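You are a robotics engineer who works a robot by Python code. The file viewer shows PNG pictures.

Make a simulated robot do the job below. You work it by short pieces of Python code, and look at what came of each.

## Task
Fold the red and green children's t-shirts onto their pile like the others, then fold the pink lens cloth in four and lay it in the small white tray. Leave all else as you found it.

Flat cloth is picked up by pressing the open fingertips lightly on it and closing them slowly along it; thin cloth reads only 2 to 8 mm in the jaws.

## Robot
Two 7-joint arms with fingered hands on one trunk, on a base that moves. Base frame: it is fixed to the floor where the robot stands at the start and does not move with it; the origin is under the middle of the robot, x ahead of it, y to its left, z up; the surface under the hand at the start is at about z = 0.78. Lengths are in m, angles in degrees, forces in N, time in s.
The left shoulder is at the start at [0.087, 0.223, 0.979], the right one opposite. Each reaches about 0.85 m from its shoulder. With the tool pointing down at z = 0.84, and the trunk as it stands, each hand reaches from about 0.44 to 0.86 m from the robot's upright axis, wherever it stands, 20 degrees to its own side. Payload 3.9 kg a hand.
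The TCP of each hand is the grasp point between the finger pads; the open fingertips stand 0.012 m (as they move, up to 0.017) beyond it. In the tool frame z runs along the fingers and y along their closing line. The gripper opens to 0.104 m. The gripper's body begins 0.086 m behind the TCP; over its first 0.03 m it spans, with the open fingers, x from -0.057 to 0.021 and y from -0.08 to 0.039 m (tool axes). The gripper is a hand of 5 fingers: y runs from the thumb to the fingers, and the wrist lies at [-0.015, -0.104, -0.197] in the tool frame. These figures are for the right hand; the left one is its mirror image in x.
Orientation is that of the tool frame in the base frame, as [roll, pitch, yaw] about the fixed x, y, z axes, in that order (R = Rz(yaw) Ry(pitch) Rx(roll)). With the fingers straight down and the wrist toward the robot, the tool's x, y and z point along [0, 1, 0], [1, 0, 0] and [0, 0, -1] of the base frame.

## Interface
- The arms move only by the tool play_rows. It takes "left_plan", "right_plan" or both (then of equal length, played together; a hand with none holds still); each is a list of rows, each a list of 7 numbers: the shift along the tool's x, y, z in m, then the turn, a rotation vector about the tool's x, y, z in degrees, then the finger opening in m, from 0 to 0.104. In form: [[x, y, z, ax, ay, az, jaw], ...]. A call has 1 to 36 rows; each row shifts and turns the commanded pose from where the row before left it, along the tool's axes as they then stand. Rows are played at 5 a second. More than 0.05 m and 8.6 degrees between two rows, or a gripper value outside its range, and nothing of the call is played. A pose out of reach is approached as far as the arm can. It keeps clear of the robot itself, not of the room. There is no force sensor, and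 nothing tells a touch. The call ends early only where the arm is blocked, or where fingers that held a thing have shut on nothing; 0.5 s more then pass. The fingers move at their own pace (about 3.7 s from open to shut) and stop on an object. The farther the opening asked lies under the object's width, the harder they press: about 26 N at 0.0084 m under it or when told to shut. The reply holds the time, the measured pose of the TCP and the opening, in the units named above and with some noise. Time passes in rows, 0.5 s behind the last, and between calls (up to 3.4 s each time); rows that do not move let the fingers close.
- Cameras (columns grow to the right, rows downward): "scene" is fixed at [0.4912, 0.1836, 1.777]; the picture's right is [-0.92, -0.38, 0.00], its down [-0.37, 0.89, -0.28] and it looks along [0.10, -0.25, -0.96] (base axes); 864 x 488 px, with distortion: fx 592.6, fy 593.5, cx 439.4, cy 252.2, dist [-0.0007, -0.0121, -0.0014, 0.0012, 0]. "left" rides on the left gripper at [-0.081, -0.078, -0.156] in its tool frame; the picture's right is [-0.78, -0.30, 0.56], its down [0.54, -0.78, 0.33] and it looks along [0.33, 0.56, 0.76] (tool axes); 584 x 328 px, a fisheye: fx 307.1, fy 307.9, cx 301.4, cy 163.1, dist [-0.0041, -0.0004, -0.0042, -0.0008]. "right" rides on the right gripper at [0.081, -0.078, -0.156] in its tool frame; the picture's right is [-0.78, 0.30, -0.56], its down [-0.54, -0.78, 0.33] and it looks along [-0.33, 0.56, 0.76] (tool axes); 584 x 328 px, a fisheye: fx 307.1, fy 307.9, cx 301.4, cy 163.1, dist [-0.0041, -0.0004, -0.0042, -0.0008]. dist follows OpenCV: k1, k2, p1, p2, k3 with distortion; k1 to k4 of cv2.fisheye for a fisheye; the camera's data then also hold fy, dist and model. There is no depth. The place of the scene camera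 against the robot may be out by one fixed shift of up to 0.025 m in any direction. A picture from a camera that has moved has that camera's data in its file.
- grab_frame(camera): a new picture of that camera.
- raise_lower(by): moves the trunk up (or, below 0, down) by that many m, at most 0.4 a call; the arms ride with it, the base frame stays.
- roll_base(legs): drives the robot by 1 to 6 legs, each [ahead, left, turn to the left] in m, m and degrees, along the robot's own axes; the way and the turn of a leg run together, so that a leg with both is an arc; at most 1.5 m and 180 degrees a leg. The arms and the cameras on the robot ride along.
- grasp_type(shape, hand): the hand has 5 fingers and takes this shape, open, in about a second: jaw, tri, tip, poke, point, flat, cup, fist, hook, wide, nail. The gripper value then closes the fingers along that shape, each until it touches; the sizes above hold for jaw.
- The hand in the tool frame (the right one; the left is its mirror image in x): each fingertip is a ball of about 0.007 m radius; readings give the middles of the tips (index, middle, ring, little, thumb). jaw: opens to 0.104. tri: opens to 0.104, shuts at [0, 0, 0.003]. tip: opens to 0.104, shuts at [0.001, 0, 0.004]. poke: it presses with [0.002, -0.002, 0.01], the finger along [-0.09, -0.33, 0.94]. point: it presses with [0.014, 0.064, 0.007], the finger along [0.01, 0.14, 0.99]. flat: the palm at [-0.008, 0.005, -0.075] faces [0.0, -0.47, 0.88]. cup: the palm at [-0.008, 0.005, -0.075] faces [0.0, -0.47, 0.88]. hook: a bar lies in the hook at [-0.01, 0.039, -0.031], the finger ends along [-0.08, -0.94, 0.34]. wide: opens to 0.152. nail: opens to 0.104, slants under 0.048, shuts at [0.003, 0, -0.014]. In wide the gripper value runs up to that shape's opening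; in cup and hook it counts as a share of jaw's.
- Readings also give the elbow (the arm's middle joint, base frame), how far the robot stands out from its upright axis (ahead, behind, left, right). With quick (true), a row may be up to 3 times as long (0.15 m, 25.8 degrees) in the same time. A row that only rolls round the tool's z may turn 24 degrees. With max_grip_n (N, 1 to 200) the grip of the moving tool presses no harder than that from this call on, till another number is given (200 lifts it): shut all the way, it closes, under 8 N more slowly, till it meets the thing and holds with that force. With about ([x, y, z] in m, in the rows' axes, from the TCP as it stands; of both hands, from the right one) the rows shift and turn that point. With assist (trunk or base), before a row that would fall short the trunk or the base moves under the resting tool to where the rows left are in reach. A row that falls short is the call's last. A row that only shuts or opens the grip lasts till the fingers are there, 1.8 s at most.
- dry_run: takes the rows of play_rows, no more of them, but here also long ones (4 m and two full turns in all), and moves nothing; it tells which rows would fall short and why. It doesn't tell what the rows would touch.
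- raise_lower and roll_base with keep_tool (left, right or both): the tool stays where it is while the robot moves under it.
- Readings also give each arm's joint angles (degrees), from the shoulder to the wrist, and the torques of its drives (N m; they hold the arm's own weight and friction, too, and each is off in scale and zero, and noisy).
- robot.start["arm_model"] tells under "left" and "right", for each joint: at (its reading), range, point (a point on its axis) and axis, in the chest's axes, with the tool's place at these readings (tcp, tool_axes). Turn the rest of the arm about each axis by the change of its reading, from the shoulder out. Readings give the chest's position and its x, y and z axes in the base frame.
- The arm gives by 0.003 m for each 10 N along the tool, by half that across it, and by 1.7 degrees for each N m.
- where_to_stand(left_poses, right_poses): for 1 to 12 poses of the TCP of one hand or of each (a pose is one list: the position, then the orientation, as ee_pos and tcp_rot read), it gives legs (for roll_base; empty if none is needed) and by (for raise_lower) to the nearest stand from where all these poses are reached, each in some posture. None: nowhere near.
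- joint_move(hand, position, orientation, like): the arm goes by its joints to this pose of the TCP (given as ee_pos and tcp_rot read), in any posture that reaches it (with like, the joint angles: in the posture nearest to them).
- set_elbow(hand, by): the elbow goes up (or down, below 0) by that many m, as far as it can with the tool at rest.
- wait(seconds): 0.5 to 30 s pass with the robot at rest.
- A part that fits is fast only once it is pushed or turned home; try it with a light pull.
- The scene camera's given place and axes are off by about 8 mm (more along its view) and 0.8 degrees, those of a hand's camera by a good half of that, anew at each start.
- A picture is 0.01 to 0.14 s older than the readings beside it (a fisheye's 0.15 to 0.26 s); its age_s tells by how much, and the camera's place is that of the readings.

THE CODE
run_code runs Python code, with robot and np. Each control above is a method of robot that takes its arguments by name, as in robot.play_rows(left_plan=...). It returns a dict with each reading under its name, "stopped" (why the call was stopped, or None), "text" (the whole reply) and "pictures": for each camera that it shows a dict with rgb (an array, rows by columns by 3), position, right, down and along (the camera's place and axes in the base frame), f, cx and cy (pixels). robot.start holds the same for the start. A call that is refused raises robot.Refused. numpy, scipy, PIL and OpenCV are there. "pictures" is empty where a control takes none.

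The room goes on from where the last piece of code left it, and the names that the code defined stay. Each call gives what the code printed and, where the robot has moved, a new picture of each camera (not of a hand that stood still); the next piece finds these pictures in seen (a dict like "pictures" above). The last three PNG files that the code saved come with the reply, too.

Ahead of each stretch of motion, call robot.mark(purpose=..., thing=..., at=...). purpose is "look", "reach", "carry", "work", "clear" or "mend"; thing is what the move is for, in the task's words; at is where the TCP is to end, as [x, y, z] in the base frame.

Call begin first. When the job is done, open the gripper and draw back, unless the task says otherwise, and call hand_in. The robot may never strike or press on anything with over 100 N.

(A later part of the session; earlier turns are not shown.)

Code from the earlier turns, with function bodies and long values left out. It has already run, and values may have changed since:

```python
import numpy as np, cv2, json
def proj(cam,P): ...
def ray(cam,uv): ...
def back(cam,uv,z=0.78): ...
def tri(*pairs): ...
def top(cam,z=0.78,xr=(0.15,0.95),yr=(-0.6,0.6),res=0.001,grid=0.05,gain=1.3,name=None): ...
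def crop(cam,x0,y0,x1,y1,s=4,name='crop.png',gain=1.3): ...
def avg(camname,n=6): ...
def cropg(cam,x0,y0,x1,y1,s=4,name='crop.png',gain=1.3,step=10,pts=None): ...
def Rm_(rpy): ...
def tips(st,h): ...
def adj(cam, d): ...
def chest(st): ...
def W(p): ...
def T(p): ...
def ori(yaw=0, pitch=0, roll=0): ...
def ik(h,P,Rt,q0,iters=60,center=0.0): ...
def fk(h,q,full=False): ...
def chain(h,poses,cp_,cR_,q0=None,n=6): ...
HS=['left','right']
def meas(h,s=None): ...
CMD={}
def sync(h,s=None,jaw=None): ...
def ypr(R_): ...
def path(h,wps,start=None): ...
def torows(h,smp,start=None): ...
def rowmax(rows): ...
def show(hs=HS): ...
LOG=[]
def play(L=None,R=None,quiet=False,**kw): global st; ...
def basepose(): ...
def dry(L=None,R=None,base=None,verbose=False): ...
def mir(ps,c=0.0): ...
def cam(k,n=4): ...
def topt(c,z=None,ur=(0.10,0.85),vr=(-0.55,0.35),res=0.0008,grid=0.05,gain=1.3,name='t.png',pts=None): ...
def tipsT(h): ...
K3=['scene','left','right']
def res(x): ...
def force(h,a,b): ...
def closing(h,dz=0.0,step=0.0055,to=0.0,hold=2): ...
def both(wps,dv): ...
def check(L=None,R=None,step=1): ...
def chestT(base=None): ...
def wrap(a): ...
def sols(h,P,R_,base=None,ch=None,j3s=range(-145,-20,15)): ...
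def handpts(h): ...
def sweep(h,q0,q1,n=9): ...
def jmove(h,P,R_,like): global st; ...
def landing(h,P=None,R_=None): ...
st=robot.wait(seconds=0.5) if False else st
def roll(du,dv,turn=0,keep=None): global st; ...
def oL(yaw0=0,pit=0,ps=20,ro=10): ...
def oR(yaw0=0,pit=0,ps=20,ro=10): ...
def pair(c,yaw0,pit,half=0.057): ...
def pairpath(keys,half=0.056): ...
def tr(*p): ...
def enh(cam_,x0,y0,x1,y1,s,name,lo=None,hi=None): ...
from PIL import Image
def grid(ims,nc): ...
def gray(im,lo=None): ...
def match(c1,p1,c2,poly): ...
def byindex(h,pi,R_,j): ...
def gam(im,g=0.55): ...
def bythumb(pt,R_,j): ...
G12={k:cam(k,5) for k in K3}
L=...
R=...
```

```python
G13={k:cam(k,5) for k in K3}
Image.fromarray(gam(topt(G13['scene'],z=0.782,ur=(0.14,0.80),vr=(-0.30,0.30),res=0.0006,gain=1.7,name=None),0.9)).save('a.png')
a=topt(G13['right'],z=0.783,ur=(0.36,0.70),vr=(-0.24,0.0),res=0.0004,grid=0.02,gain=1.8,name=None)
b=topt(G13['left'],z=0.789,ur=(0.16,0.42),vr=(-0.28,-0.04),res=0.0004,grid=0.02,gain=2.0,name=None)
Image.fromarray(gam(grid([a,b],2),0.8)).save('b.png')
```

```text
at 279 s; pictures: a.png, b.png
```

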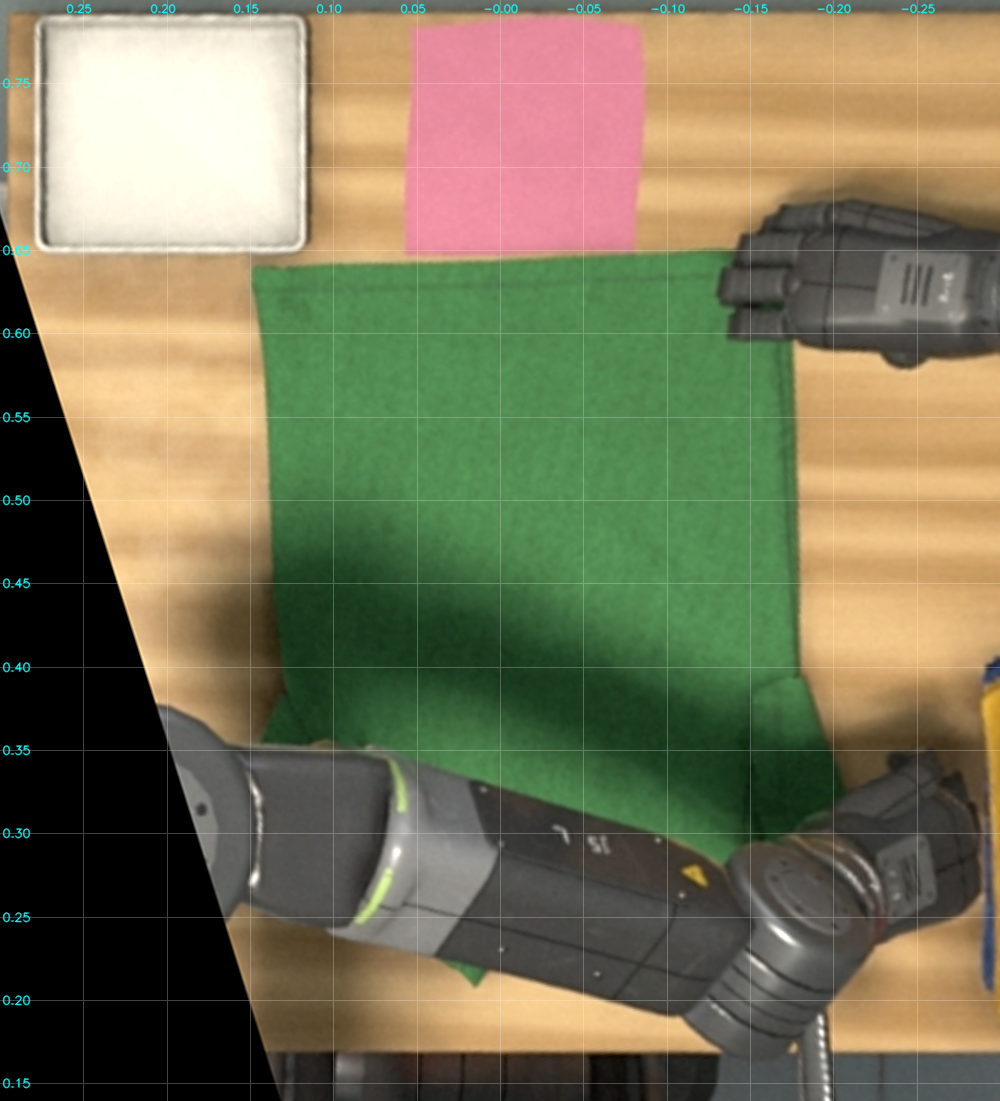

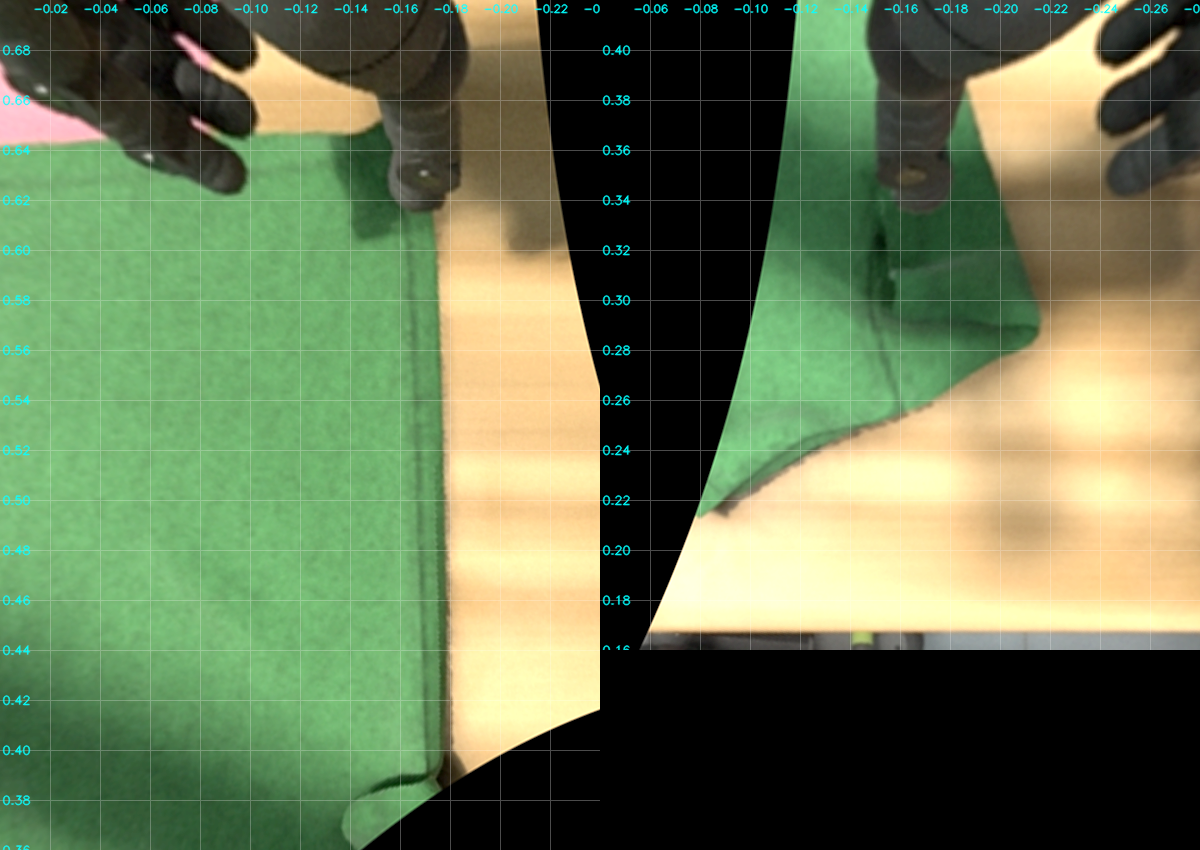

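```python
robot.mark(purpose='work',thing='green t-shirt: fold the right side in',at=W([0.612,-0.072,0.806]).tolist())
R=path('right',[(4,[0.613,-0.168,0.803],ori(84,4),0.038),(2,[0.613,-0.168,0.789],ori(84,4),0.038),(7,[0.613,-0.160,0.789],ori(84,4),0.0),(2,None,None,0.0),
  (3,[0.615,-0.142,0.814],ori(84,0),0.0),(3,[0.615,-0.108,0.826],ori(84,-7),0.0),(4,[0.613,-0.072,0.808],ori(84,-15),0.0)])
L=path('left',[(4,[0.312,-0.198,0.806],ori(-76,-1),0.042),(2,[0.312,-0.198,0.790],ori(-76,-1),0.042),(7,[0.310,-0.189,0.790],ori(-76,-1),0.0),(2,None,None,0.0),
  (3,[0.307,-0.165,0.825],ori(-79,5),0.0),(3,[0.305,-0.116,0.842],ori(-84,15),0.0),(4,[0.304,-0.064,0.814],ori(-88,27),0.0)])
if check(L,R):
    play(L[:15],R[:15],max_grip_n=15)
    if st['left_opening']>0.003 and st['right_opening']>0.002: play(L[15:],R[15:],max_grip_n=15)
```

```text
dry: right hand would fall short: row 4, 5, 24, 25 (row 4: the arm is stretched; short by 0.004 m and 0.0 degrees; the last pose is in reach with the trunk moved by -0.15 m; with assist the robot looks for a place from which the rows are in reach)
at 279 s; pictures: scene
```

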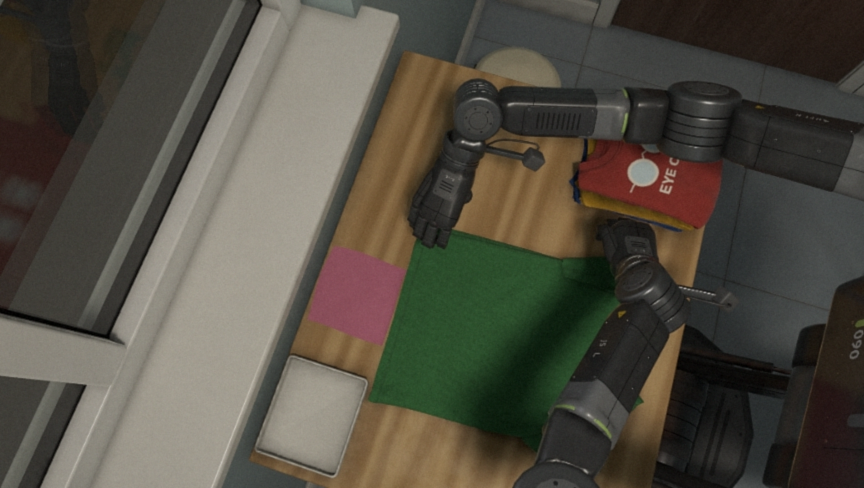

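```python
R=path('right',[(4,[0.607,-0.168,0.803],ori(78,4,-2),0.038),(2,[0.607,-0.168,0.789],ori(78,4,-2),0.038),(7,[0.608,-0.160,0.789],ori(78,4,-2),0.0),(2,None,None,0.0),
  (3,[0.610,-0.142,0.814],ori(78,0,-5),0.0),(3,[0.610,-0.108,0.826],ori(78,-6,-9),0.0),(4,[0.608,-0.072,0.808],ori(78,-13,-13),0.0)])
if check(L,R):
    play(L[:15],R[:15],max_grip_n=15)
    if st['left_opening']>0.003 and st['right_opening']>0.002: play(L[15:],R[15:],max_grip_n=15)
```

```text
dry: every row is in reach
left pos [ 0.3088 -0.1905  0.7927] ypr [-76.2  -1.1  -0.2] err mm [-1.2 -1.5  2.7] open 0.0065 q [  76    6 -114  102   40  -41   49] elbow [0.37 0.18 1.11]
right pos [ 0.6083 -0.1602  0.7918] ypr [77.9  4.3 -2.2] err mm [ 0.3 -0.2  2.8] open 0.01 q [ 60   9 -46  33  84 -68 -80] elbow [ 0.3  -0.31  1.04]
t 282.9 stopped None chest [-0.0025, -0.0283, 1.201]
left pos [ 0.3029 -0.0634  0.8137] ypr [-87.8  26.9  -0.1] err mm [-1.1  0.6 -0.3] open 0.0 q [  64   44 -112  116   16   -2   36] elbow [0.29 0.39 1.08]
right pos [ 0.608  -0.0713  0.8082] ypr [ 78.1 -12.9 -13. ] err mm [0.  0.7 0.2] open 0.0058 q [ 62   3 -63  49  61 -62 -49] elbow [ 0.3  -0.28  1.05]
t 286.1 stopped None chest [-0.0016, -0.0264, 1.2005]
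at 286 s; pictures: scene, right, left
```

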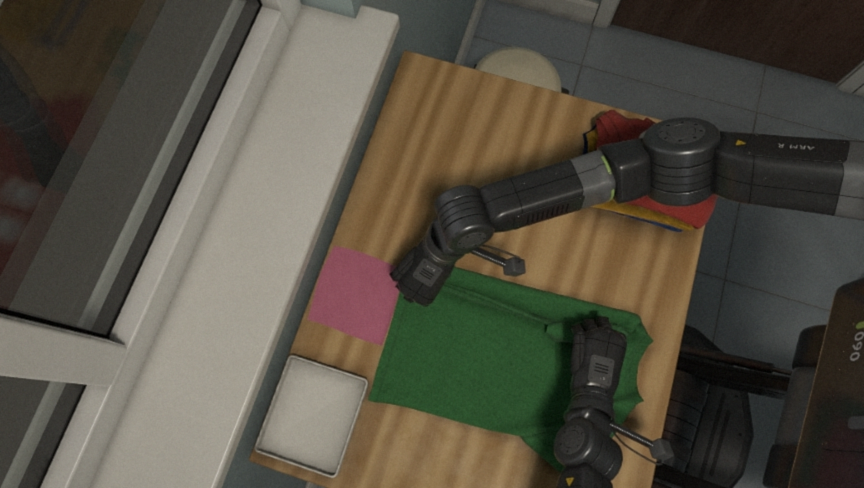

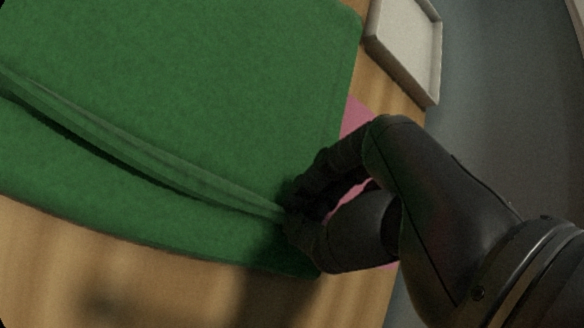

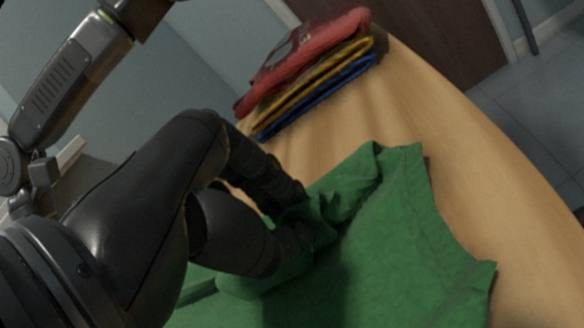

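```python
G14={k:cam(k,4) for k in K3}
Image.fromarray(gam(topt(G14['scene'],z=0.786,ur=(0.14,0.70),vr=(-0.22,0.22),res=0.0005,gain=1.7,name=None),0.9)).save('a.png')
Image.fromarray(gam(cropg(G14['left'],200,120,500,328,s=4,name=None,gain=1.9),0.8)).save('b.png')
Image.fromarray(gam(topt(G14['right'],z=0.786,ur=(0.36,0.70),vr=(-0.18,0.06),res=0.0004,grid=0.02,gain=1.8,name=None),0.8)).save('c.png')
```

```text
at 286 s; pictures: a.png, b.png, c.png
```

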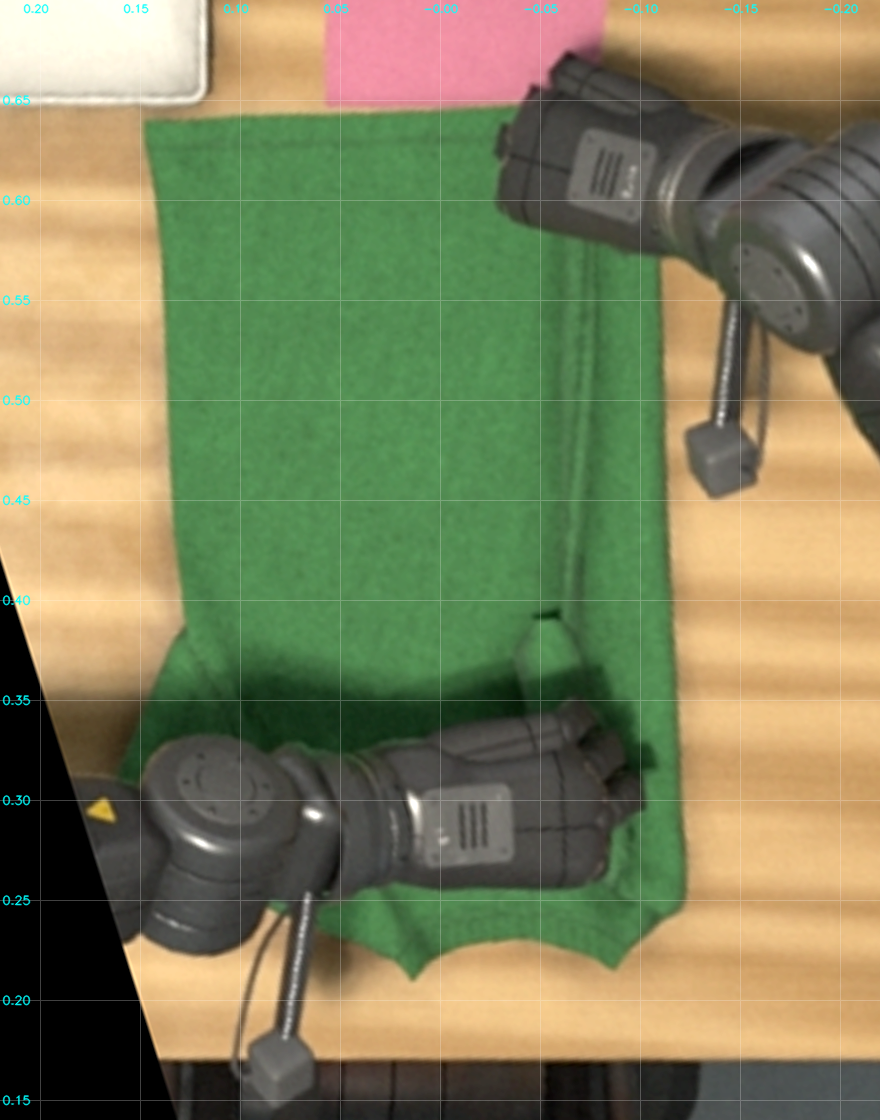

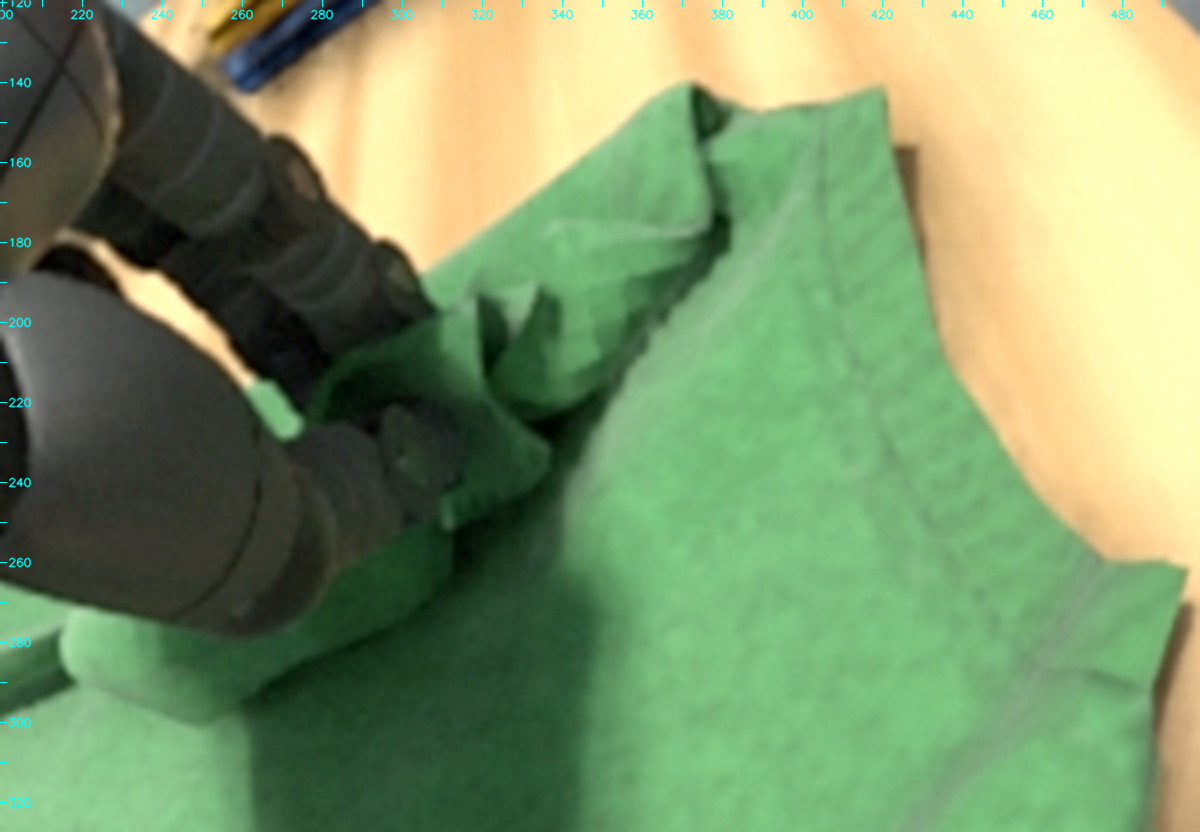

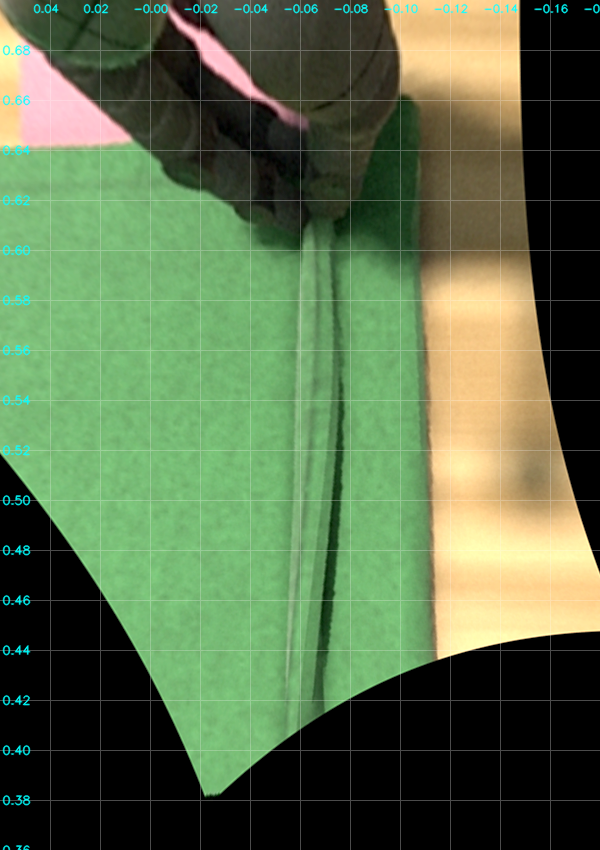

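```python
R=path('right',[(2,[0.608,-0.065,0.806],ori(78,-13,-12),0.0),(3,[0.608,-0.054,0.806],ori(78,-8,-9),0.02),(4,[0.604,-0.012,0.808],ori(76,0,-6),0.034),(3,[0.59,-0.005,0.84],ori(75,2,-4),0.04)])
L=path('left',[(2,[0.304,-0.057,0.813],ori(-88,27),0.0),(3,[0.304,-0.044,0.813],ori(-88,22),0.02),(4,[0.305,0.005,0.814],ori(-86,10),0.036),(3,[0.31,0.05,0.84],ori(-84,6),0.04)])
robot.mark(purpose='clear',thing='green t-shirt right side',at=W([0.59,-0.005,0.84]).tolist())
if check(L,R):
    play(L,R,max_grip_n=15)
    robot.mark(purpose='reach',thing='green t-shirt left side',at=W([0.60,0.135,0.85]).tolist())
    L=path('left',[(5,[0.38,0.14,0.87],ori(-80,4),0.038),(7,[0.54,0.15,0.87],ori(-78,4,2),0.038),(8,[0.598,0.136,0.85],ori(-78,4,2),0.038)])
    R=path('right',[(5,[0.50,-0.07,0.875],ori(72,2,-2),0.042),(7,[0.34,-0.04,0.885],ori(72,0),0.042),(8,[0.30,0.14,0.87],ori(72,-1),0.042)])
    if check(L,R): play(L,R)
```

```text
dry: every row is in reach
left pos [0.309  0.0506 0.8398] ypr [-83.9   5.9   0. ] err mm [-1.   0.6 -0.2] open 0.0391 q [ 101   48 -142  129   31  -11   37] elbow [0.3  0.41 1.22]
right pos [ 0.5899 -0.0044  0.8396] ypr [74.9  1.8 -4.3] err mm [-0.1  0.6 -0.4] open 0.0394 q [ 61   2 -58  51  72 -60 -48] elbow [ 0.3  -0.27  1.04]
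t 289.0 stopped None chest [-0.0016, -0.0263, 1.2003]
dry: every row is in reach
left pos [0.5968 0.1362 0.8497] ypr [-78.2   4.    1.9] err mm [-1.2  0.2 -0.3] open 0.0388 q [  83   41 -106   65  135  -46  -74] elbow [0.32 0.37 1.16]
right pos [0.3    0.1403 0.8692] ypr [72.  -1.  -0.1] err mm [-0.   0.3 -0.8] open 0.0412 q [ 44  -2 -74 105  37 -78  12] elbow [ 0.24 -0.24  0.96]
t 294.2 stopped None chest [-0.0017, -0.0254, 1.1995]
at 294 s; pictures: scene, right, left
```

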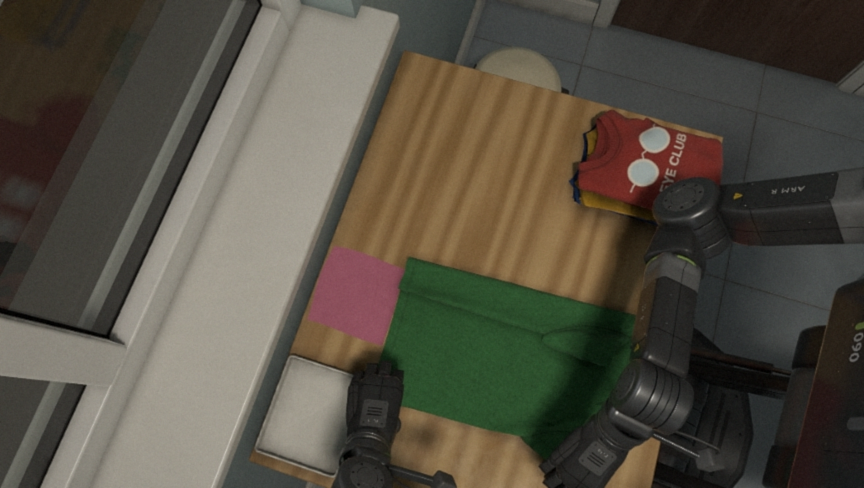

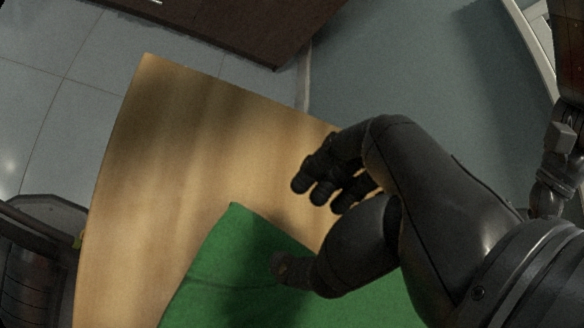

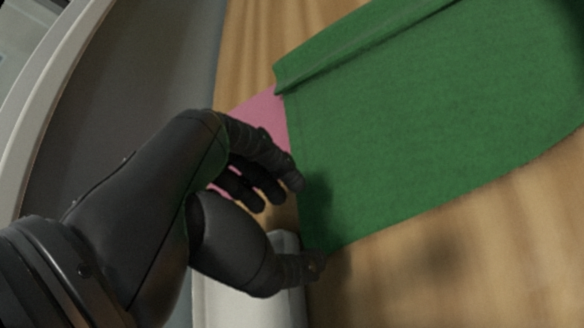

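```python
G15={k:cam(k,4) for k in K3}
Image.fromarray(gam(topt(G15['scene'],z=0.785,ur=(0.14,0.70),vr=(-0.2,0.22),res=0.0005,gain=1.7,name=None),0.9)).save('a.png')
a=topt(G15['left'],z=0.782,ur=(0.36,0.70),vr=(-0.04,0.2),res=0.0004,grid=0.02,gain=1.8,name=None)
b=topt(G15['right'],z=0.787,ur=(0.16,0.42),vr=(0.0,0.24),res=0.0004,grid=0.02,gain=2.0,name=None)
Image.fromarray(gam(grid([a,b],2),0.8)).save('b.png')
```

```text
at 294 s; pictures: a.png, b.png
```

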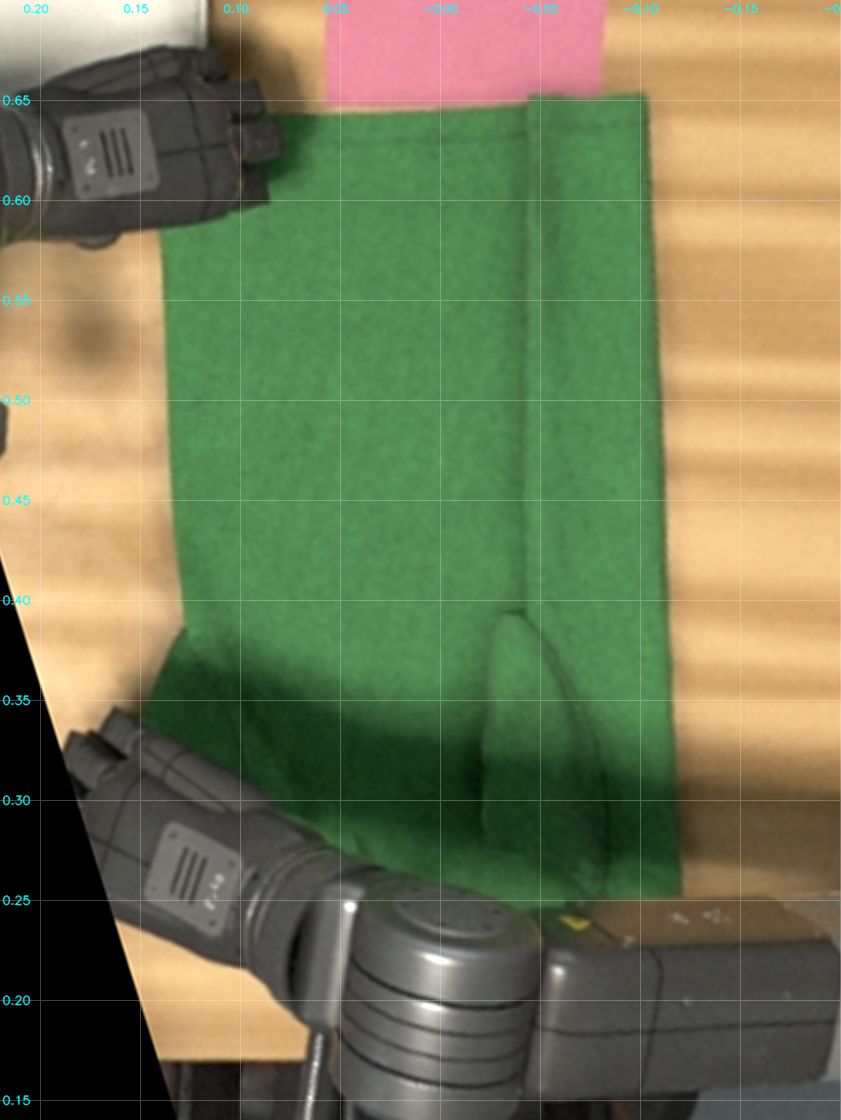

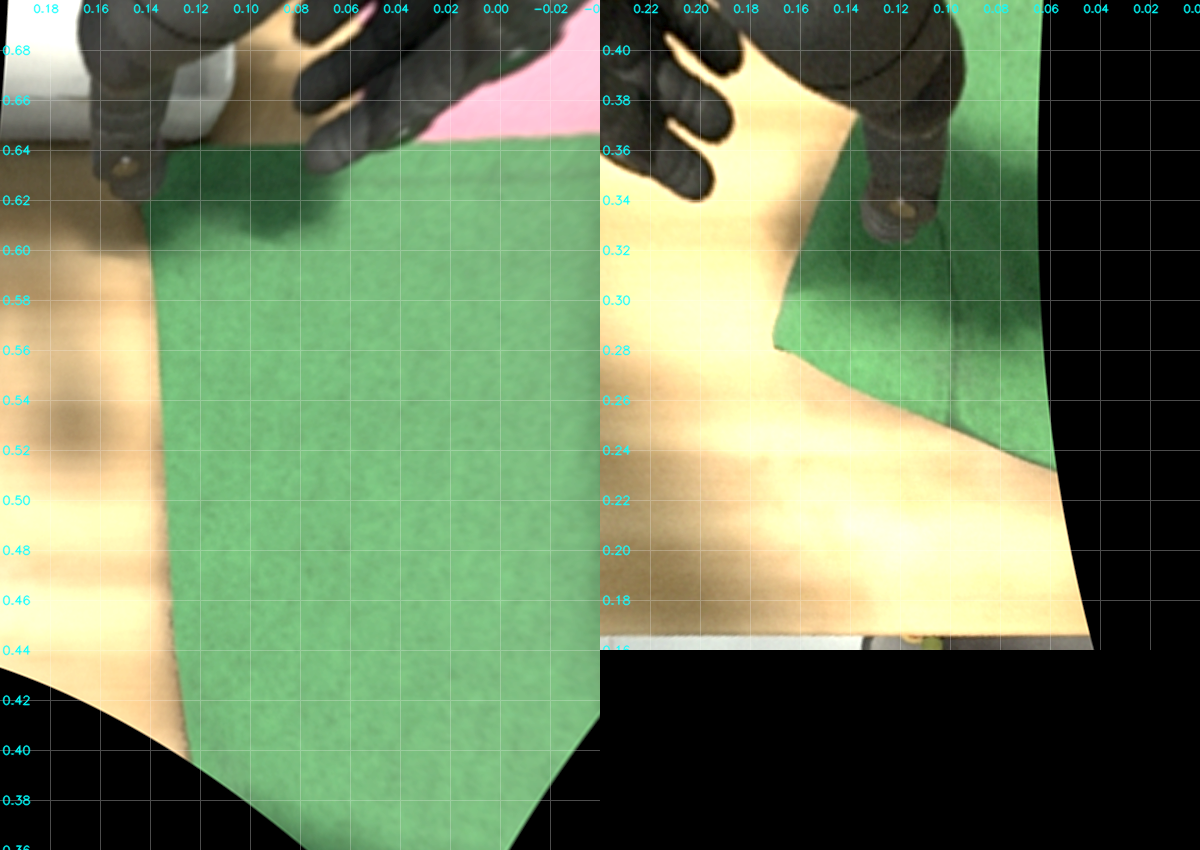

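```python
robot.mark(purpose='work',thing='green t-shirt: fold the left side in',at=W([0.602,0.02,0.806]).tolist())
L=path('left',[(4,[0.598,0.134,0.803],ori(-78,4,2),0.038),(2,[0.598,0.134,0.789],ori(-78,4,2),0.038),(7,[0.599,0.126,0.789],ori(-78,4,2),0.0),(2,None,None,0.0),
  (3,[0.602,0.105,0.816],ori(-78,0,5),0.0),(3,[0.604,0.064,0.830],ori(-78,-6,8),0.0),(4,[0.603,0.021,0.808],ori(-78,-13,11),0.0)])
R=path('right',[(4,[0.306,0.154,0.806],ori(72,-1),0.042),(2,[0.306,0.154,0.790],ori(72,-1),0.042),(7,[0.304,0.145,0.790],ori(72,-1),0.0),(2,None,None,0.0),
  (3,[0.303,0.116,0.830],ori(77,5),0.0),(3,[0.304,0.050,0.853],ori(84,15),0.0),(4,[0.307,-0.024,0.820],ori(90,27),0.0)])
if check(L,R):
    play(L[:15],R[:15],max_grip_n=14)
    if st['left_opening']>0.002 and st['right_opening']>0.003: play(L[15:],R[15:],max_grip_n=14)
    G16={k:cam(k,3) for k in K3}
    Image.fromarray(gam(topt(G16['scene'],z=0.786,ur=(0.14,0.70),vr=(-0.2,0.22),res=0.0005,gain=1.7,name=None),0.9)).save('a.png')
```

```text
dry: every row is in reach
left pos [0.5989 0.124  0.7935] ypr [-78.3   4.4   2.7] err mm [-0.1 -2.   4.5] open 0.0067 q [  75   36 -104   57  138  -43  -82] elbow [0.33 0.35 1.12]
right pos [0.3034 0.1448 0.7937] ypr [72.  -0.9 -0.1] err mm [-0.6 -0.2  3.7] open 0.0079 q [ 43   0 -82  96  35 -64  12] elbow [ 0.23 -0.25  0.96]
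t 298.5 stopped None chest [-0.0035, -0.0271, 1.2006]
!! t: 300.3
left_ee_pos: [0.5944, 0.1226, 0.8288]
left_tcp_rot: [-174.7, -7.8, 16.9]
left_opening: 0.0
left_shape: jaw
left_fingertips: [[-0.0059, 0.0072, 0.0044], [0.0104, 0.0047, 0.0043], [0.0279, 0.0038, 0.0006], [0.0427, 0.0056, -0.0124], [0.0006, -0.0015, 0.002]]
left_joint angles: [89.5, 29.3, -120.2, 68.1, 125.0, -32.9, -56.1]
left_joint torques: [14.49, -1.45, 5.16, -0.8, 0.35, 0.25, -0.02]
left_elbow: [0.33, 0.341, 1.181]
right_ee_pos: [0.2982, 0.0844, 0.8506]
right_tcp_rot: [166.3, 0.1, 178.1]
right_opening: 0.0034
right_shape: jaw
right_fingertips: [[0.0051, 0.0069, 0.0039], [-0.0111, 0.008, 0.0023], [-0.028, 0.002, 0.0], [-0.0431, 0.004, -0.0118], [0.0002, -0.0074, 0.0018]]
right_joint angles: [44.5, 23.1, -76.2, 114.7, 53.8, -49.6, -7.4]
right_joint torques: [13.13, -1.61, 7.62, 3.66, 0.07, 0.59, -0.13]
right_elbow: [0.252, -0.361, 0.978]
left joints allow a turn about the tool's z of: [50.0, -20.0]
right joints allow a turn about the tool's z of: [100.0, -200.0]
trunk travel left (down, up): [-0.315, 0.076]
robot x, y, heading: [0.0237, -0.0281, 0.3]
stands out: [0.64, 0.36, 0.45, 0.4]
chest position: [-0.0017, -0.0262, 1.2006]
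chest axes: [[0.9997, 0.0015, -0.0241], [-0.0015, 1.0, -0.0012], [0.0241, 0.0012, 0.9997]]
stopped in row 6 (left hand): the held thing left the tool; the commanded pose is now the measured one
left pos [0.6028 0.0703 0.8288] ypr [-78.1  -5.3   7.8] err mm [-0.2 49.3 20.8] open 0.0 q [  90   29 -120   68  125  -33  -56] elbow [0.36 0.31 1.18]
right pos [0.3044 0.0581 0.8506] ypr [83.1 13.7 -0.1] err mm [-2.6 82.1 30.6] open 0.0034 q [ 44  23 -76 115  54 -50  -7] elbow [ 0.22 -0.38  0.98]
t 300.3 stopped stopped in row 6 (left hand): the held thing left the tool; the commanded pose is now the measured one chest [-0.0017, -0.0262, 1.2006]
at 300 s; pictures: scene, right, left, a.png
```

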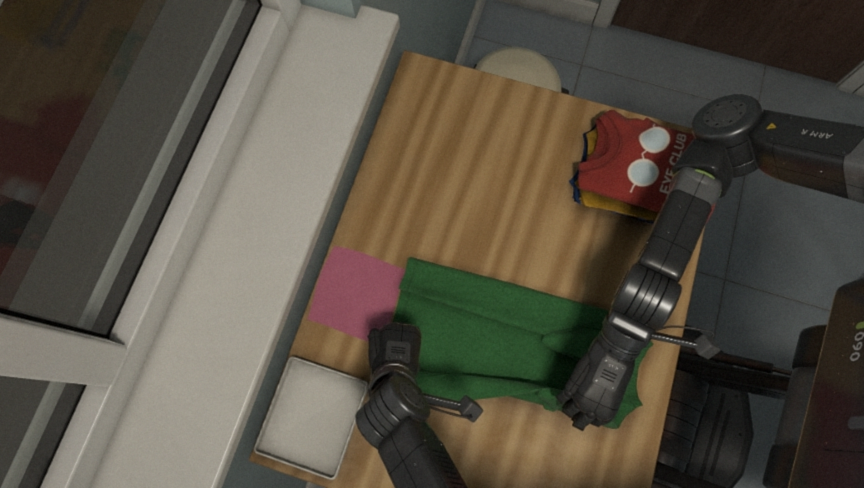

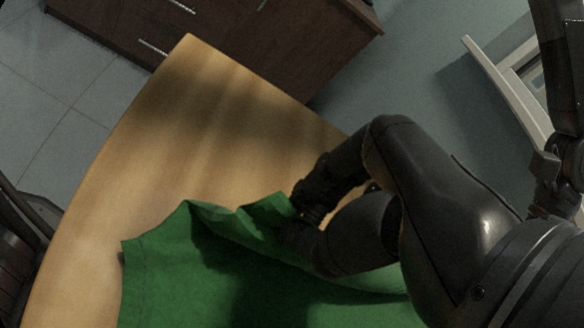

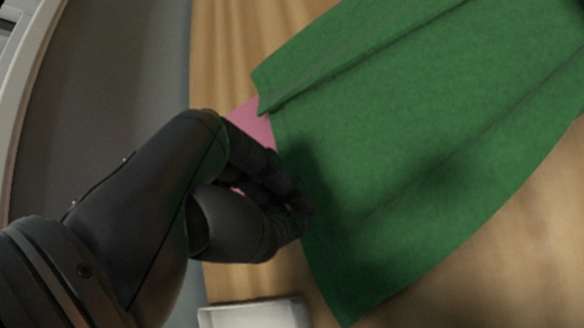

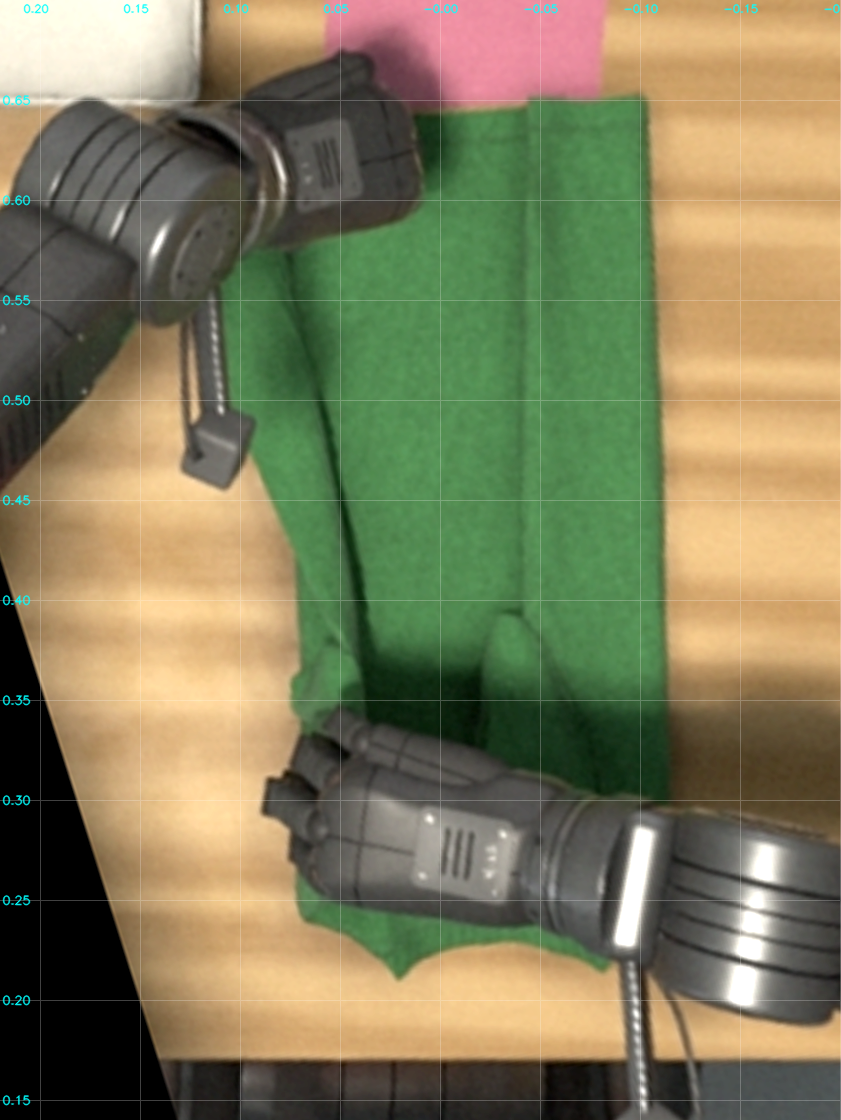

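```python
for h in HS: sync(h,jaw=0.0)
a=topt(G16['left'],z=0.782,ur=(0.40,0.70),vr=(-0.04,0.2),res=0.0004,grid=0.02,gain=1.8,name=None)
Image.fromarray(gam(a,0.8)).save('a.png')
Image.fromarray(gam(cropg(G16['right'],110,150,420,328,s=4,name=None,gain=2.0),0.7)).save('b.png')
print(LOG[-2]['left_fingertips'],LOG[-2]['right_fingertips'])
```

```text
[[-0.0051, 0.0102, 0.0026], [0.0111, 0.0077, 0.0015], [0.0277, 0.0066, 0.0013], [0.0428, 0.0112, -0.0121], [-0.0006, 0.0021, -0.0005]] [[0.0064, 0.0072, 0.0027], [-0.0114, 0.0093, 0.0024], [-0.0281, 0.0052, 0.0006], [-0.0437, 0.007, -0.012], [0.0004, -0.0082, 0.0013]]
at 300 s; pictures: a.png, b.png
```

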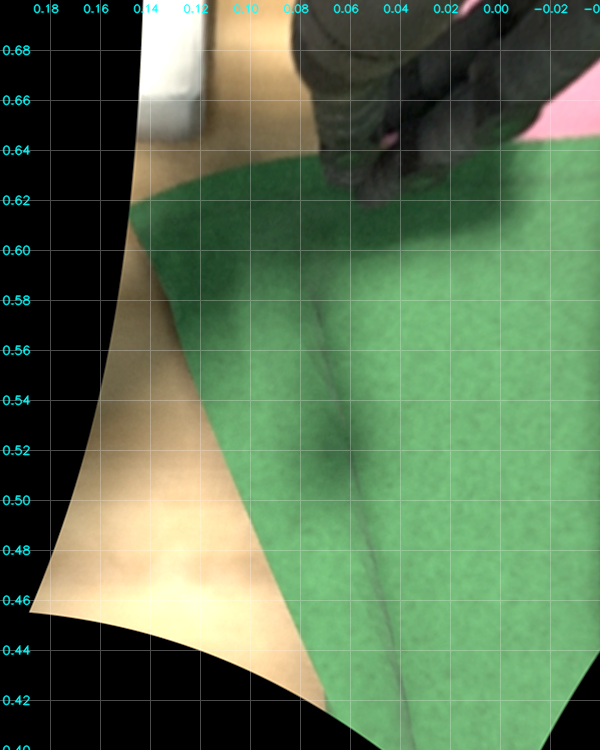

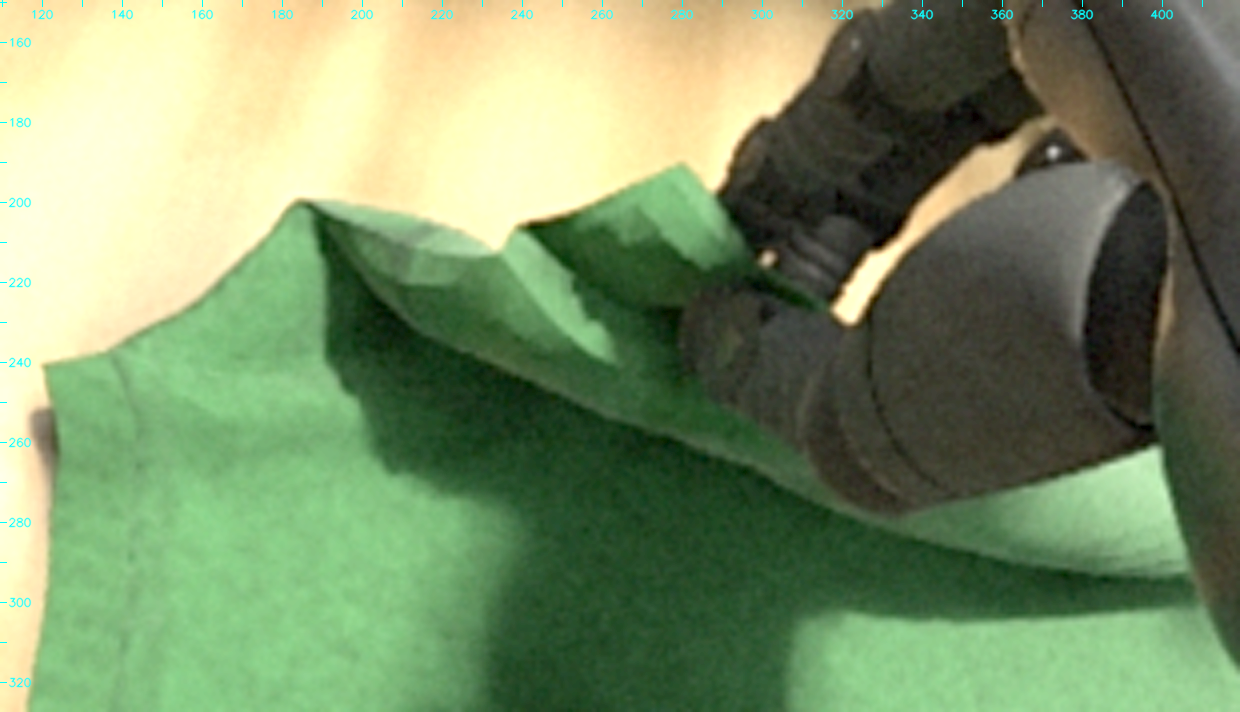

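```python
robot.mark(purpose='mend',thing='green t-shirt left hem edge',at=W([0.589,0.125,0.789]).tolist())
L=path('left',[(5,[0.590,0.120,0.825],ori(-70,5,2),0.036),(2,[0.590,0.123,0.803],ori(-68,7,1),0.046),(2,[0.590,0.123,0.7875],ori(-68,7,1),0.046),(8,[0.591,0.120,0.7875],ori(-68,14,1),0.0),(2,None,None,0.0)])
def gap(h):
    t=np.array(st[h+'_fingertips']); return np.round([np.linalg.norm(t[4]-t[0]),np.linalg.norm(t[4]-t[1])],4),t[[0,1,4]].tolist()
if check(L):
    play(L,max_grip_n=14); print(gap('left'))
    c=cam('left',3); Image.fromarray(gam(cropg(c,200,110,430,320,s=4,name=None,gain=2.0),0.7)).save('a.png')
```

```text
dry: every row is in reach
left pos [0.5915 0.1196 0.7899] ypr [-67.9  14.2   0.9] err mm [ 0.5 -0.4  2.4] open 0.0106 q [ 66  42 -94  64 140 -34 -81] elbow [0.3  0.38 1.09]
t 304.7 stopped None chest [-0.0027, -0.0263, 1.2011]
(array([0.0144, 0.018 ]), [[-0.0046, 0.0109, 0.0033], [0.0108, 0.0102, 0.0029], [-0.0014, -0.0025, -0.0009]])
at 305 s; pictures: scene, left, a.png
```

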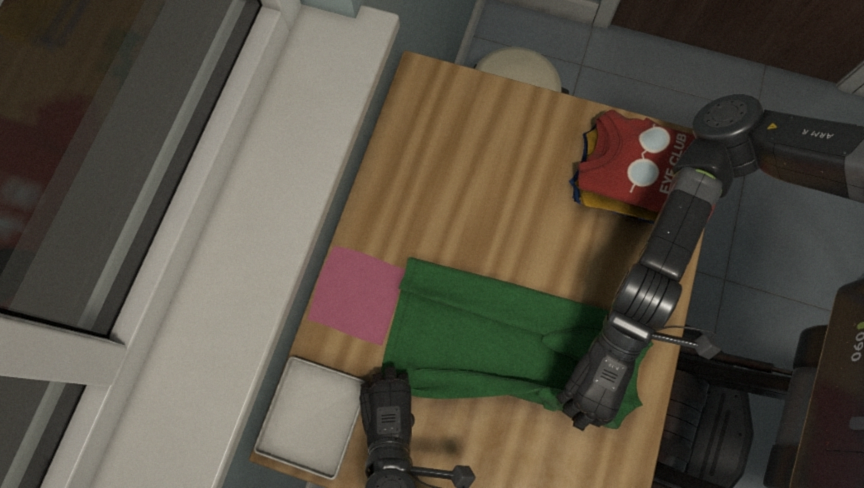

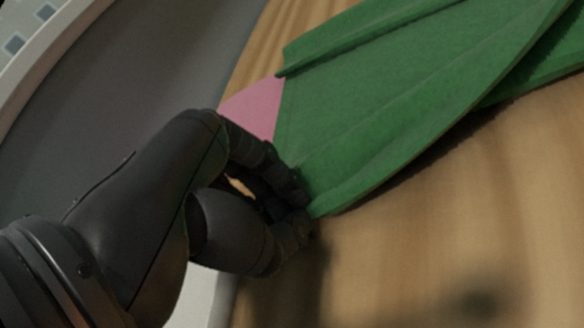

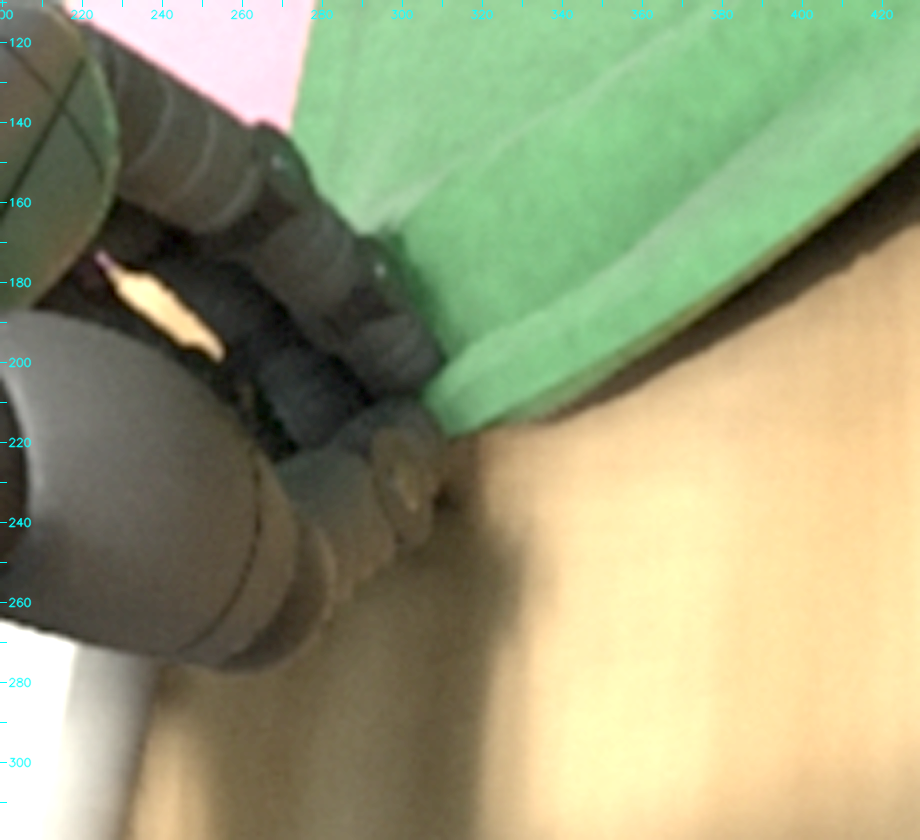

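```python
for l in LOG[-16:]:
    o=[]
    for h in HS:
        t=np.array(l[h+'_fingertips']); o.append((l[h+'_opening'],np.round([np.linalg.norm(t[4]-t[0]),np.linalg.norm(t[4]-t[1])],4).tolist(),t[4].tolist()))
    print(l['t'],o)
```

```text
219.6 [(0.0062, [0.0138, 0.0132], [-0.0011, -0.0008, -0.0014]), (0.0046, [0.0154, 0.018], [0.0014, -0.0037, 0.0005])]
224.4 [(0.0, [0.0127, 0.0117], [0.0007, 0.0003, 0.0]), (0.0031, [0.0154, 0.018], [0.0014, -0.0037, 0.0005])]
236.8 [(0.0, [0.0124, 0.0113], [0.0013, 0.0012, 0.0]), (0.0424, [0.0586, 0.0609], [0.0001, -0.0296, 0.0033])]
247.2 [(0.0, [0.0136, 0.0113], [0.0013, 0.0012, 0.0]), (0.0424, [0.0586, 0.0609], [0.0001, -0.0296, 0.0033])]
253.1 [(0.0, [0.0136, 0.0113], [0.0013, 0.0012, 0.0]), (0.0094, [0.0134, 0.0172], [0.0009, -0.0005, -0.001])]
257.9 [(0.0, [0.0136, 0.0113], [0.0013, 0.0012, 0.0]), (0.0094, [0.0134, 0.0172], [0.0009, -0.0005, -0.001])]
264.0 [(0.0, [0.0136, 0.0113], [0.0013, 0.0012, 0.0]), (0.0086, [0.0134, 0.0167], [0.0009, -0.0005, -0.001])]
268.9 [(0.0, [0.0136, 0.0113], [0.0013, 0.0012, 0.0]), (0.0048, [0.0122, 0.0167], [0.001, -0.0001, -0.0001])]
278.6 [(0.0418, [0.0569, 0.057], [-0.0003, -0.0279, 0.0035]), (0.0396, [0.056, 0.0569], [-0.0008, -0.0279, 0.0029])]
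282.9 [(0.0065, [0.0174, 0.0194], [0.0002, -0.0093, 0.0011]), (0.01, [0.015, 0.0183], [0.0007, -0.0045, 0.0006])]
286.1 [(0.0, [0.0159, 0.0173], [-0.0008, -0.0089, 0.0021]), (0.0058, [0.0146, 0.0138], [0.0003, -0.0023, 0.0005])]
289.0 [(0.0391, [0.0547, 0.0559], [-0.0001, -0.0279, 0.003]), (0.0394, [0.055, 0.0554], [0.0007, -0.0275, 0.003])]
294.2 [(0.0388, [0.054, 0.0555], [-0.0001, -0.0279, 0.003]), (0.0412, [0.0572, 0.0582], [-0.0002, -0.0286, 0.0031])]
298.5 [(0.0067, [0.0098, 0.0131], [-0.0006, 0.0021, -0.0005]), (0.0079, [0.0166, 0.0211], [0.0004, -0.0082, 0.0013])]
300.3 [(0.0, [0.0111, 0.0118], [0.0006, -0.0015, 0.002]), (0.0034, [0.0153, 0.0191], [0.0002, -0.0074, 0.0018])]
304.7 [(0.0106, [0.0144, 0.018], [-0.0014, -0.0025, -0.0009]), (0.0034, [0.0153, 0.0191], [0.0002, -0.0074, 0.0018])]
at 305 s; pictures: none, as the robot has not moved
```

```python
robot.mark(purpose='work',thing='green t-shirt: fold the left side in',at=W([0.606,0.021,0.808]).tolist())
L=path('left',[(3,[0.596,0.104,0.816],ori(-71,8,3),0.0),(3,[0.604,0.064,0.829],ori(-75,-2,7),0.0),(5,[0.606,0.022,0.808],ori(-78,-13,11),0.0)])
R=path('right',[(3,[0.305,0.055,0.852],ori(84,14),0.0),(3,[0.305,0.030,0.850],ori(86,18),0.0),(5,[0.308,-0.022,0.821],ori(90,27),0.0)])
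if check(L,R):
    play(L,R,max_grip_n=14); print(gap('left'),gap('right'))
    G17={k:cam(k,3) for k in K3}
    Image.fromarray(gam(topt(G17['scene'],z=0.786,ur=(0.14,0.70),vr=(-0.2,0.22),res=0.0005,gain=1.7,name=None),0.9)).save('a.png')
```

```text
dry: every row is in reach
left pos [0.6057 0.0209 0.8083] ypr [-78.  -12.9  11. ] err mm [-0.3 -1.1  0.3] open 0.002 q [  90   18 -125   64  112  -32  -38] elbow [0.38 0.25 1.18]
right pos [ 0.3076 -0.0229  0.8212] ypr [89.9 27.   0.2] err mm [-0.4 -0.9  0.2] open 0.0028 q [ 38  40 -73 109  97 -35 -58] elbow [ 0.16 -0.46  0.99]
t 308.1 stopped None chest [-0.0017, -0.028, 1.2007]
(array([0.014 , 0.0153]), [[-0.0076, 0.0104, 0.0049], [0.011, 0.0072, 0.0033], [-0.0013, -0.0015, 0.0009]]) (array([0.0156, 0.0202]), [[0.005, 0.0077, 0.0036], [-0.0113, 0.0082, 0.0043], [0.0014, -0.0073, 0.0015]])
at 308 s; pictures: scene, right, left, a.png
```

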